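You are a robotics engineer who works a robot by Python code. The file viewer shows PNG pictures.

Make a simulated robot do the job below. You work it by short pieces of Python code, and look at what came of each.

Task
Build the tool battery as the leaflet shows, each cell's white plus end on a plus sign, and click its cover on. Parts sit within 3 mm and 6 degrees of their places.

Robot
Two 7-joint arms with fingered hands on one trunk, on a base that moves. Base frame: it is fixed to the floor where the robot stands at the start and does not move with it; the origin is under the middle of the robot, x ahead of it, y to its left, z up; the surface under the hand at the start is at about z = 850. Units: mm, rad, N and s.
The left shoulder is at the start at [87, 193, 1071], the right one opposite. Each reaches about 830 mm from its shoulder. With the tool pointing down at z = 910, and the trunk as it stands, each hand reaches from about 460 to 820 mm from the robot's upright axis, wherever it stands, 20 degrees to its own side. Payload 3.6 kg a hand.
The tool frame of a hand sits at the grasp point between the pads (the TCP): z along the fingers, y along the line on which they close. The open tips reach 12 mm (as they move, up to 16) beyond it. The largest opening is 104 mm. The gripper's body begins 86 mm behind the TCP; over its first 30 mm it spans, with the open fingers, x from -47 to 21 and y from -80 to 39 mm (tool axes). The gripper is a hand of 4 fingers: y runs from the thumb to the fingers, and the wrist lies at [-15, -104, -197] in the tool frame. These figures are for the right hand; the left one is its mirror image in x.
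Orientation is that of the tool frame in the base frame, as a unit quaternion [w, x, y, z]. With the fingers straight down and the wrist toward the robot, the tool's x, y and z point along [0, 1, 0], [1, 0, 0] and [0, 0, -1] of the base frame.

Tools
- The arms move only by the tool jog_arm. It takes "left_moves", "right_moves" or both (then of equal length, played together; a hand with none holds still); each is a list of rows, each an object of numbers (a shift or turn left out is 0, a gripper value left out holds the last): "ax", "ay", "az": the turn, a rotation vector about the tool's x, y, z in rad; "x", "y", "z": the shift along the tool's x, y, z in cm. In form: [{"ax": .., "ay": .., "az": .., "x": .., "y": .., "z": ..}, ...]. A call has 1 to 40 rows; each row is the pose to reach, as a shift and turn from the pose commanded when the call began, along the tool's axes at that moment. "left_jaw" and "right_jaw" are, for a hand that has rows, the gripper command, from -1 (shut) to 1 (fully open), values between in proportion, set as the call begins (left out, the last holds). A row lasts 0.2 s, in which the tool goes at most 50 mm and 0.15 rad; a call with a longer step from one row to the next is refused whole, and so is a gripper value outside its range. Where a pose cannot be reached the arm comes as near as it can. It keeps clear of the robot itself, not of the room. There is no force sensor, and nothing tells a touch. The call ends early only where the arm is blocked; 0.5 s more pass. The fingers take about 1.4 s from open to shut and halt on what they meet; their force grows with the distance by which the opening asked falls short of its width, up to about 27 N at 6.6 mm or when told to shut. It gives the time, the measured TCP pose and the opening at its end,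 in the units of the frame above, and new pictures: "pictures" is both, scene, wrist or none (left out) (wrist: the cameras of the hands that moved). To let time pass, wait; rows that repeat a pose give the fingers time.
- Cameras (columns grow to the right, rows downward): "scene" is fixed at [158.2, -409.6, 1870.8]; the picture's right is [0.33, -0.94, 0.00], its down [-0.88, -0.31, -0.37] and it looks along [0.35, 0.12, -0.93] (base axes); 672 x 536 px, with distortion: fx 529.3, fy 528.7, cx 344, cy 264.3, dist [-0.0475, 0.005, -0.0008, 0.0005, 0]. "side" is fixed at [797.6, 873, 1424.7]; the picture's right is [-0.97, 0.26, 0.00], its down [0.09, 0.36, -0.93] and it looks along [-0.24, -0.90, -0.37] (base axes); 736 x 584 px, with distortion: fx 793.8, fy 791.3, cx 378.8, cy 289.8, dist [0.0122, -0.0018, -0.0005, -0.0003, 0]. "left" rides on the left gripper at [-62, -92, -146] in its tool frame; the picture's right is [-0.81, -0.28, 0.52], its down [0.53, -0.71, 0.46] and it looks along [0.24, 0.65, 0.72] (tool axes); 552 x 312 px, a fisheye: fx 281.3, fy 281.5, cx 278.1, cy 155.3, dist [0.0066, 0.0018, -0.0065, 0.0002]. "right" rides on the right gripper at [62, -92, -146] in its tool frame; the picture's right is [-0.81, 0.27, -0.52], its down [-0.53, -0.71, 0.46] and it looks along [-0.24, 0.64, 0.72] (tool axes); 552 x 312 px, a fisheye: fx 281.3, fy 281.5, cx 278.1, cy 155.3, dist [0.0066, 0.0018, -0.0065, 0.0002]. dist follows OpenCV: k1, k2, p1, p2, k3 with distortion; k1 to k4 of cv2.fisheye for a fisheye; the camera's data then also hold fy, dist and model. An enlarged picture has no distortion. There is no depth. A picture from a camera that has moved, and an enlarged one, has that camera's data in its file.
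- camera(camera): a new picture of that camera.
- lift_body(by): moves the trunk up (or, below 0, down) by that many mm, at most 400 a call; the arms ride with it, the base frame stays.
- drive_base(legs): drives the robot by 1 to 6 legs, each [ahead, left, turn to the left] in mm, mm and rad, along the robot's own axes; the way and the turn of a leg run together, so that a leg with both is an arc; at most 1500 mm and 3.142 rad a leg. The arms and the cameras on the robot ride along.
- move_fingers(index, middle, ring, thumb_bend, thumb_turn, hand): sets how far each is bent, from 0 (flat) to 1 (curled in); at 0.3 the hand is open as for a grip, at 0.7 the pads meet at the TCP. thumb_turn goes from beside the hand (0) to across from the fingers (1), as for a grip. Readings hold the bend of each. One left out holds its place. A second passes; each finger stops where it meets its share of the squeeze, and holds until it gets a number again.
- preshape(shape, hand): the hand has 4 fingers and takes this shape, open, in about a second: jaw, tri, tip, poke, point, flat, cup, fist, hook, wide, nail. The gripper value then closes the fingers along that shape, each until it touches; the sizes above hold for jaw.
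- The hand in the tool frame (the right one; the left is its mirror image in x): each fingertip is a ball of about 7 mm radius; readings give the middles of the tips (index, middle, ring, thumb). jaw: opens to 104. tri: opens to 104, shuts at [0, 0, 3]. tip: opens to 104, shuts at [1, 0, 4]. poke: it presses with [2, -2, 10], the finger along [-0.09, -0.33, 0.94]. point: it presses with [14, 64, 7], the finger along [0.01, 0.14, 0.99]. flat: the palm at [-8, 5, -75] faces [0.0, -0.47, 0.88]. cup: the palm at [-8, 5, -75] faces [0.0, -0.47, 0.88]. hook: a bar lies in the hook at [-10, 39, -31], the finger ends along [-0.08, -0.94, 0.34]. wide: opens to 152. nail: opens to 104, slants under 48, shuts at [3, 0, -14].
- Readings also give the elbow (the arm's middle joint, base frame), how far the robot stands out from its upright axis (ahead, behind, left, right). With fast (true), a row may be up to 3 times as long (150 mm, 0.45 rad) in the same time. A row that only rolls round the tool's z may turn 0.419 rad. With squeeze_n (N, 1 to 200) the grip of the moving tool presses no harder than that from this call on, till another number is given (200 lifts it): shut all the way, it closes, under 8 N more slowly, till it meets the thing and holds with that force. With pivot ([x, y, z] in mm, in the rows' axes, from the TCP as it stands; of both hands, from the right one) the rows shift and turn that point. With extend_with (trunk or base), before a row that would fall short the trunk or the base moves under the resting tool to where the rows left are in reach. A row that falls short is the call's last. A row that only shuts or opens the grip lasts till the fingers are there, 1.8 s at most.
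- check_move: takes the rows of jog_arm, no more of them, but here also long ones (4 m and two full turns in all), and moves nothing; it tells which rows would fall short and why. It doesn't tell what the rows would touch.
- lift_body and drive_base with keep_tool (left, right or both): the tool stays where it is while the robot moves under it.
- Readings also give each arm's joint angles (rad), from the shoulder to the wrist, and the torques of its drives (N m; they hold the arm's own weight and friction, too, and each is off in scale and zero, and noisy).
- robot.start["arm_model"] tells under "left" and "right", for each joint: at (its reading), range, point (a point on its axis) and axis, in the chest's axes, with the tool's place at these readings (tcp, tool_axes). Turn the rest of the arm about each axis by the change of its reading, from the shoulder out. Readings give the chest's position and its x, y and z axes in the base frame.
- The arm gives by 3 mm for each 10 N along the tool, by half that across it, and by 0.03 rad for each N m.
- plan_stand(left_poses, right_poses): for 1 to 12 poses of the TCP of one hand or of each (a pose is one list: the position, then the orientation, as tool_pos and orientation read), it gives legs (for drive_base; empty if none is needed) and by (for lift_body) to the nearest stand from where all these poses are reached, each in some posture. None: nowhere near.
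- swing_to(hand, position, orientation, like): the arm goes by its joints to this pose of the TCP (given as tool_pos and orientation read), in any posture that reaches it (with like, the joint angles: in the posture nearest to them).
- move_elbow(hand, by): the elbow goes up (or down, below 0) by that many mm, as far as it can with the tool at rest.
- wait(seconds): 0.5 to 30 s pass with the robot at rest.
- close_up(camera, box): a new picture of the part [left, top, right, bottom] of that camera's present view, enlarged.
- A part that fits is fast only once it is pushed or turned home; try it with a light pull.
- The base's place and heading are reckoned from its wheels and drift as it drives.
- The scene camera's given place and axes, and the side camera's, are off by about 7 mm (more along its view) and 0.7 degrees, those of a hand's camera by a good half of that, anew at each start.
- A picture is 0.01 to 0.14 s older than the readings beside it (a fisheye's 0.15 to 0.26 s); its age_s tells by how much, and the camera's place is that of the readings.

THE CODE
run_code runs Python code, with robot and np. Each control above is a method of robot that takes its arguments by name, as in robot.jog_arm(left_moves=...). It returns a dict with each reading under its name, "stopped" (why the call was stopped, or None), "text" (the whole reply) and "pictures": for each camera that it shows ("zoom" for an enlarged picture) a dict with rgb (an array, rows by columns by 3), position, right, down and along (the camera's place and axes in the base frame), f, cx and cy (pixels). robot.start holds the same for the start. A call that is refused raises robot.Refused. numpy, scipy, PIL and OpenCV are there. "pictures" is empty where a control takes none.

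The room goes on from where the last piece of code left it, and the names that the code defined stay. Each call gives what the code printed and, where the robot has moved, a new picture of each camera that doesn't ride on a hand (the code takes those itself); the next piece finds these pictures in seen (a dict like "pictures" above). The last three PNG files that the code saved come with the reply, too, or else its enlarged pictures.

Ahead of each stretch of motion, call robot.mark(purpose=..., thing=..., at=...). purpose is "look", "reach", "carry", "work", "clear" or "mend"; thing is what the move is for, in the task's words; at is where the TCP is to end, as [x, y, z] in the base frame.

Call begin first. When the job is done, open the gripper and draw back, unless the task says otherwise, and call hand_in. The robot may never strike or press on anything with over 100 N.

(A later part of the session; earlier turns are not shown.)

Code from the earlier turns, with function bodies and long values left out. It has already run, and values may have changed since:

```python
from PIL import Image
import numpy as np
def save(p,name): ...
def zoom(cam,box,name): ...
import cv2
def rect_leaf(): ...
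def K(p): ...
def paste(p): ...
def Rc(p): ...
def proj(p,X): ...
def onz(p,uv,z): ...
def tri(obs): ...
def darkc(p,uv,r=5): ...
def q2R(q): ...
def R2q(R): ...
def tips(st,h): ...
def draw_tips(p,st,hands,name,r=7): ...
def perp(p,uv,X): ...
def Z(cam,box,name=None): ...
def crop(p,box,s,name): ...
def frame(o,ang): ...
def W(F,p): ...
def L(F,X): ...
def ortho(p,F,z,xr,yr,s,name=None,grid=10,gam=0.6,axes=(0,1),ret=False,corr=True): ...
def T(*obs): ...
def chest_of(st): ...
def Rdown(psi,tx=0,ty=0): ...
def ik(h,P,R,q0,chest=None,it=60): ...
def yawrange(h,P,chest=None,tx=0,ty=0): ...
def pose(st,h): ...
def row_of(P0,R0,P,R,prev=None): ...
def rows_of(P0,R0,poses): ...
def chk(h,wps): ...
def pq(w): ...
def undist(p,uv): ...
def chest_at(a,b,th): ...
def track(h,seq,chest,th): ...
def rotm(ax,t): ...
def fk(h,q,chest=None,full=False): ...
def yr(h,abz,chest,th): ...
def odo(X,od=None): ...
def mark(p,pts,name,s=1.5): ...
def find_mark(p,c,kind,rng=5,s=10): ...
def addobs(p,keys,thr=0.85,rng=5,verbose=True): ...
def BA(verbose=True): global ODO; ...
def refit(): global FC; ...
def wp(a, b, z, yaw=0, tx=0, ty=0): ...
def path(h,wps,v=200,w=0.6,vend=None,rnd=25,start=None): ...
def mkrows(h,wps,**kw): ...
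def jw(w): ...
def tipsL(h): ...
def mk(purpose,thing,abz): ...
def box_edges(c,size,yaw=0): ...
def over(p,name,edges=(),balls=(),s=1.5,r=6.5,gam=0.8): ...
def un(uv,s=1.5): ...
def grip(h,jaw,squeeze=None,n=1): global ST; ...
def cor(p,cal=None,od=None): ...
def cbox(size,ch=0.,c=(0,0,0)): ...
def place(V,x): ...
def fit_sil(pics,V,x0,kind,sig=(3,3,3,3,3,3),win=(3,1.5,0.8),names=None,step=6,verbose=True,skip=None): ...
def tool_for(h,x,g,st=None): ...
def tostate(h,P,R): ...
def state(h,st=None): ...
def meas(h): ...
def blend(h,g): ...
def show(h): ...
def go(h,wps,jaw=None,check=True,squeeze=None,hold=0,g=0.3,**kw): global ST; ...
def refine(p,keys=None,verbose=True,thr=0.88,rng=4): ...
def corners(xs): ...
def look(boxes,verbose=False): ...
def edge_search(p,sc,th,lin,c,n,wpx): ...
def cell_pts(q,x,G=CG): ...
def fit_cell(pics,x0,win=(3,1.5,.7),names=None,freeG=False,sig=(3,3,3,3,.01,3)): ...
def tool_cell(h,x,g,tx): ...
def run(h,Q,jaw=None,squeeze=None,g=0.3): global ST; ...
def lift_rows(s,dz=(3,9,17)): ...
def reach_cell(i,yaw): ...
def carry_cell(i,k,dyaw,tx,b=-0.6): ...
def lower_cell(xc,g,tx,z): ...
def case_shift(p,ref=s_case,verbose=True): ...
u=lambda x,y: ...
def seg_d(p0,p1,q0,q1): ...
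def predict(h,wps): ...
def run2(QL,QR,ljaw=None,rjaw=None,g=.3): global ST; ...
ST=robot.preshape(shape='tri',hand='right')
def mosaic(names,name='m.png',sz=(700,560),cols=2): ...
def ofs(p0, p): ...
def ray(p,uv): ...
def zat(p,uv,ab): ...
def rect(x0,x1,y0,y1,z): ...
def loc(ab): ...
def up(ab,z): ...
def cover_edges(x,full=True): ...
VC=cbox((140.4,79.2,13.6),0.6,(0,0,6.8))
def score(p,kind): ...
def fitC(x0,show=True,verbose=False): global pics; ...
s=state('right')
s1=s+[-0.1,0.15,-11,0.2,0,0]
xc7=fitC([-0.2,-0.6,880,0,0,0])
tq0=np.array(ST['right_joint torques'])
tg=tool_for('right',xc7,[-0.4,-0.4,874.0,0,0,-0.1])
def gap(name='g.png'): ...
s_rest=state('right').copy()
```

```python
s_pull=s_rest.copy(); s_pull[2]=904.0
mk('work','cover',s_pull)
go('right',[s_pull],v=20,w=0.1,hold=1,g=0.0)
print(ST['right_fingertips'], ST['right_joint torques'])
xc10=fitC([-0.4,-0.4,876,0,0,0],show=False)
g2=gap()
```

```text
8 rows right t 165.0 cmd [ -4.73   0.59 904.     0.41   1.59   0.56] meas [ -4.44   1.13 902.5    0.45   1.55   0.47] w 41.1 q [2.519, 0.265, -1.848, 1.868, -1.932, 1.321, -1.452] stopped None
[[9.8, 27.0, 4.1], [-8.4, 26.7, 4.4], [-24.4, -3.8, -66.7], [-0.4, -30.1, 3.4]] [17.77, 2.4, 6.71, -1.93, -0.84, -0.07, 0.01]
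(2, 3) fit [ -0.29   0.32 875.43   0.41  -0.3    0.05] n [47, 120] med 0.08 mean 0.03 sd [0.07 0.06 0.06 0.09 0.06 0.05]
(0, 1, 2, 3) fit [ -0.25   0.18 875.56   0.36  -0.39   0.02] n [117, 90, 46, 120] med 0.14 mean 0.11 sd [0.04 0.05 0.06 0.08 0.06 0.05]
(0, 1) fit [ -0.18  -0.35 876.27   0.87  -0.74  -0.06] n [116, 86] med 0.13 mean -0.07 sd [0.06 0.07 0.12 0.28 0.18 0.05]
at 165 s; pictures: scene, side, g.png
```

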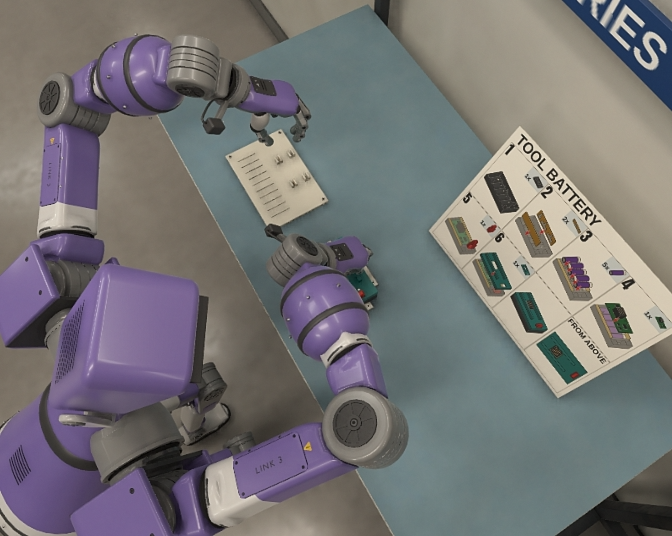

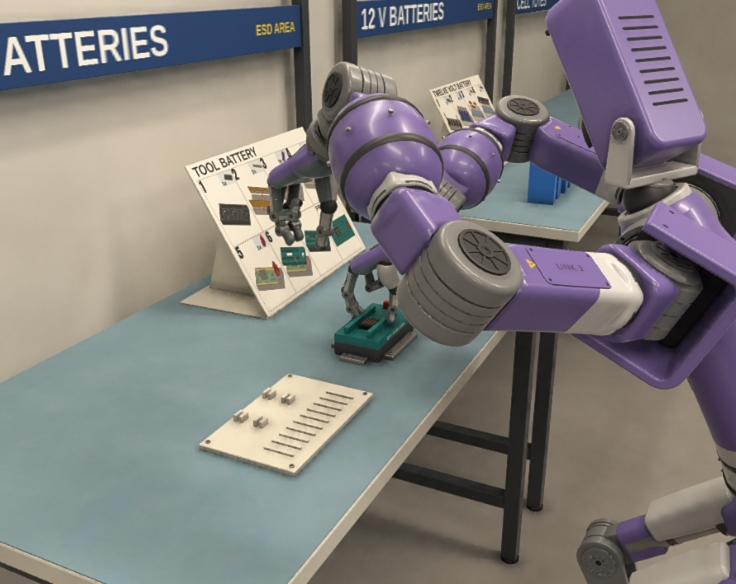

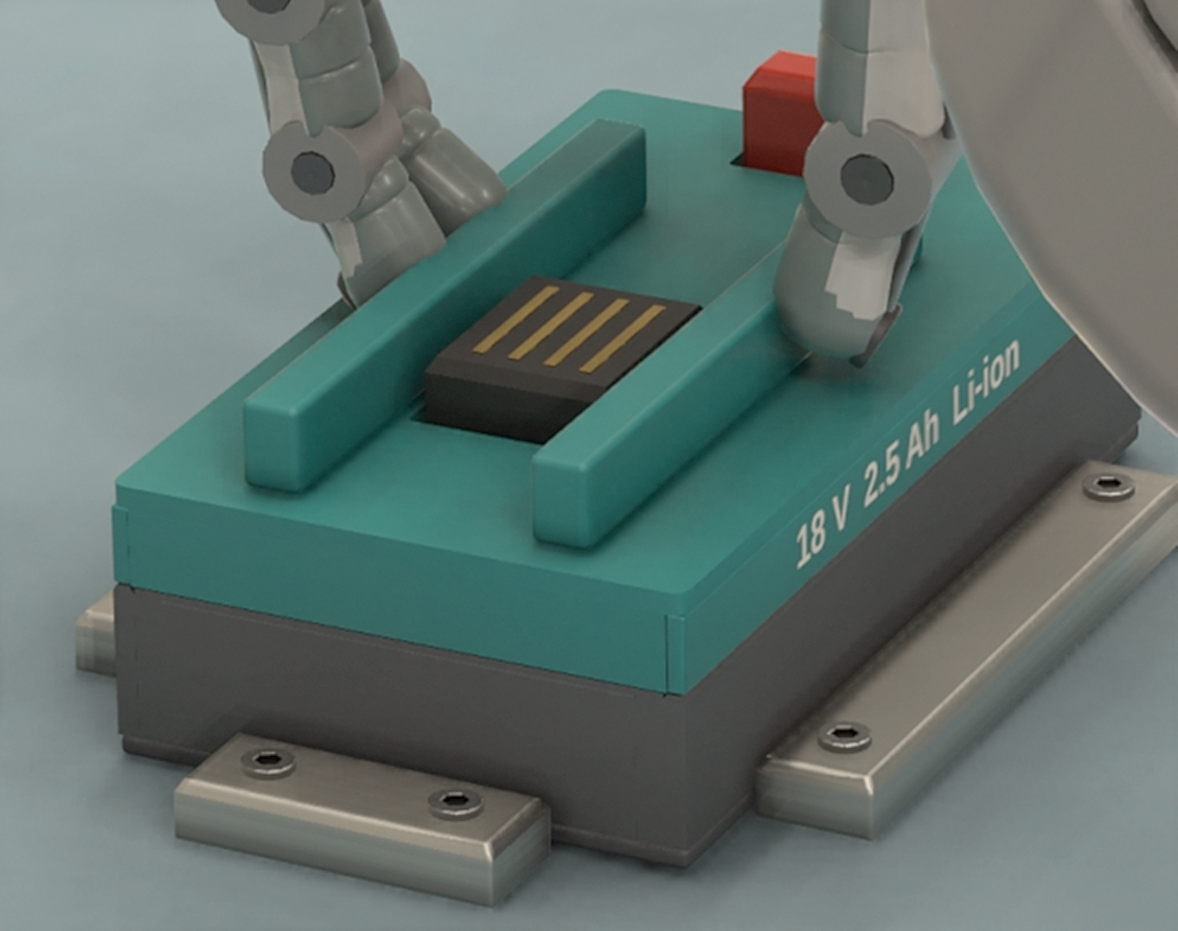

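```python
s_dn=s_rest.copy(); s_dn[2]=900.0
mk('carry','tool battery',s_dn)
go('right',[s_dn],v=15,w=0.1,g=0.0)
end=[190,-40,1030,-20,0,0]
mk('clear','cover',end)
grip('right',jw(62))
go('right',[[s_dn[0],s_dn[1],965,0,0,0],end],jaw=1,v=200,rnd=30)
pf=look([('scene',[298,233,388,323]),('side',[315,275,437,372]),('left',[420,70,545,215])],True)
xf=fit_sil(pf[:2],VC,[-0.4,-0.2,874.3,0,0,0],'teal',win=(3,2,1))
save(pf[0],'sc.png'); save(pf[2],'l.png'); g3=gap()
```

```text
4 rows right t 166.0 cmd [ -4.73   0.59 900.     0.41   1.59   0.56] meas [ -4.75   0.87 901.2    0.45   1.4    0.53] w 41.1 q [2.515, 0.265, -1.852, 1.871, -1.939, 1.319, -1.447] stopped None
right t 167.5 cmd [ -4.73   0.59 900.     0.41   1.59   0.56] meas [ -4.45   0.2  900.2    0.45   1.45   0.42] w 63.7 q [2.515, 0.265, -1.852, 1.871, -1.939, 1.321, -1.445] stopped None
[[9.1, 37.9, 4.3], [-8.8, 37.8, 3.5], [-25.7, -7.0, -55.6], [-0.2, -38.8, 3.2]]
10 rows right t 170.0 cmd [ 190.  -40. 1030.  -20.    0.    0.] meas [ 191.07  -39.63 1028.5   -19.92   -0.25    0.05] w 102.4 q [2.723, 0.815, -1.641, 2.164, -1.717, 1.707, -1.499] stopped None
scene 6 marks shift [ 0.01  0.06 -0.26] rot [ 0.01 -0.07  0.02] case None rms 0.06
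side 4 marks shift [-0.12  0.   -0.03] rot [-0.1  -0.12  0.04] case None rms 0.05
left 4 marks shift [ 1.32  0.13 -1.94] rot [-0.14  1.19  1.02] case None rms 0.05
fit [ -0.31   0.2  874.6    1.06   0.07   0.22] n [209, 152] med 0.11 mean 0.05 sd [0.05 0.04 0.05 0.07 0.05 0.04]
at 170 s; pictures: scene, side, sc.png, l.png, g.png
```

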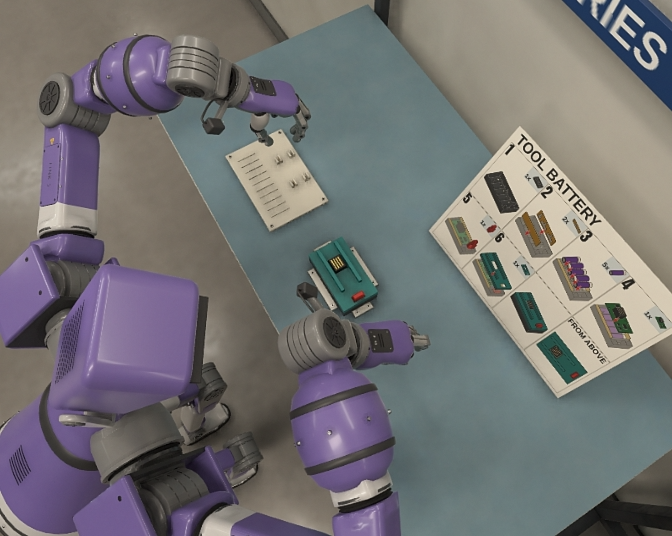

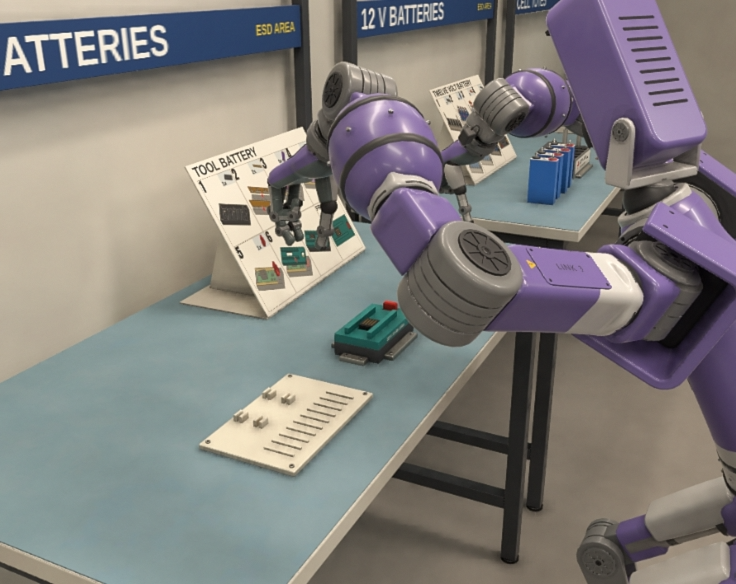

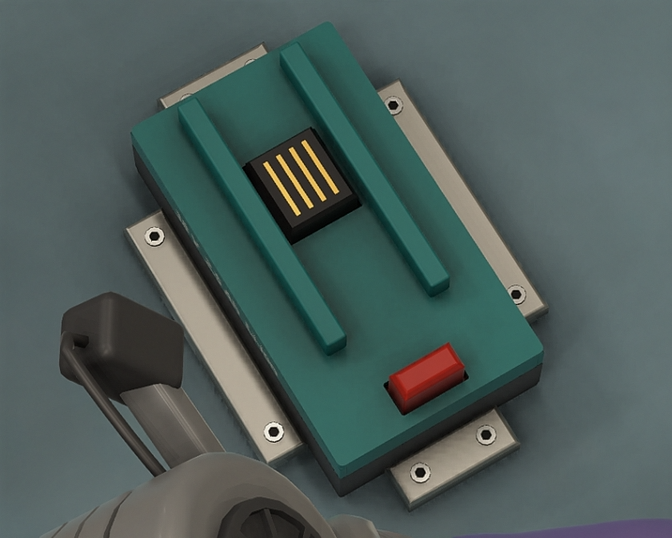

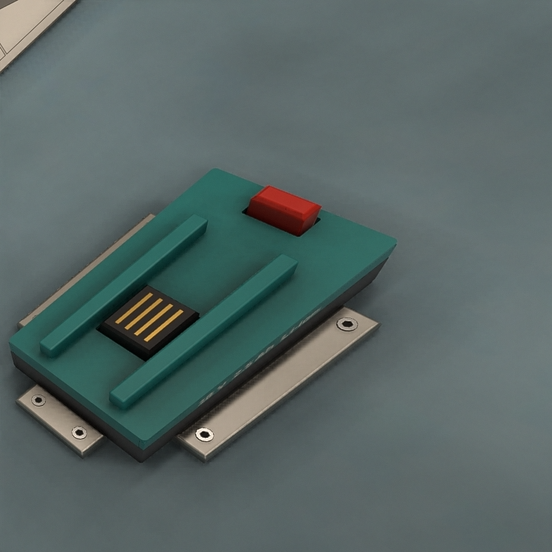

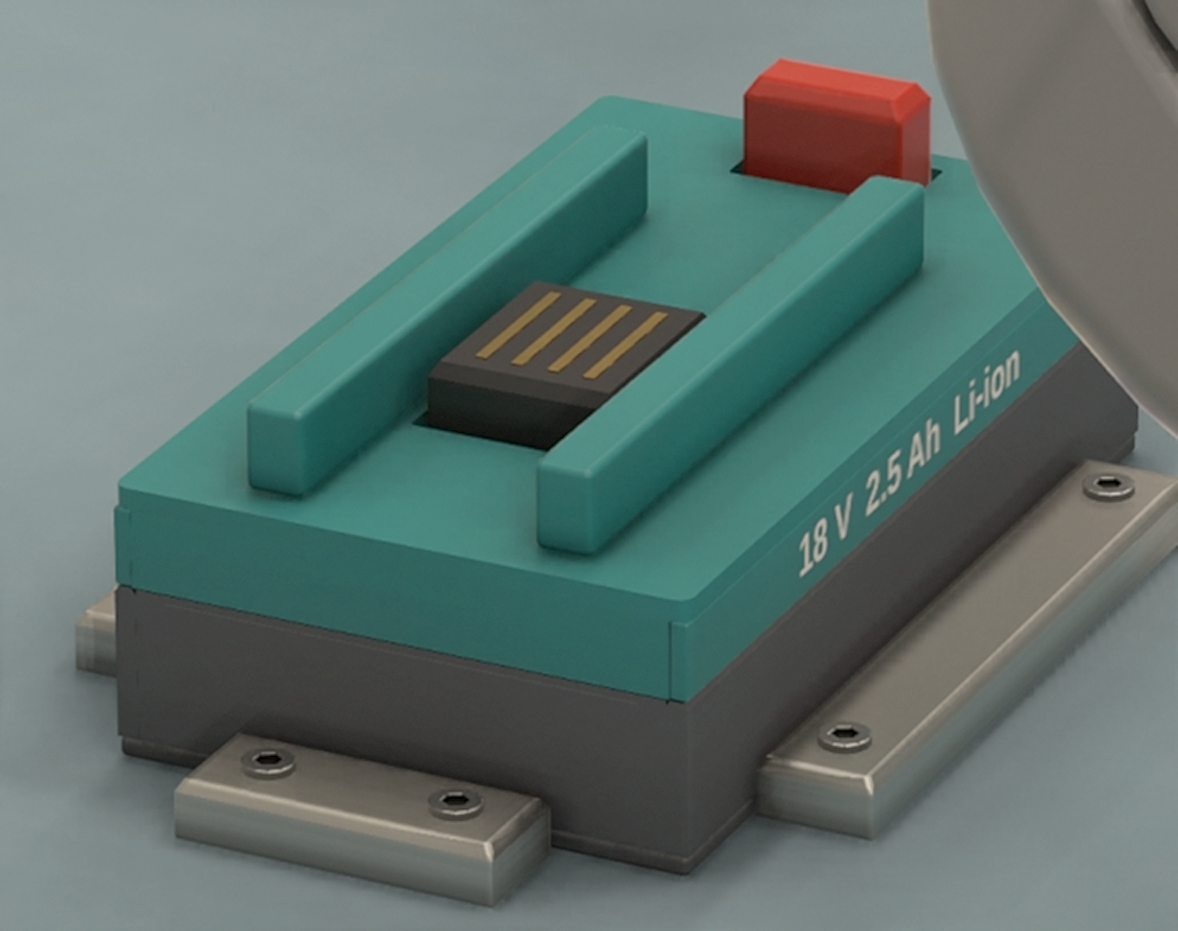

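Request:
hand_in()

```text
Handed in.
```

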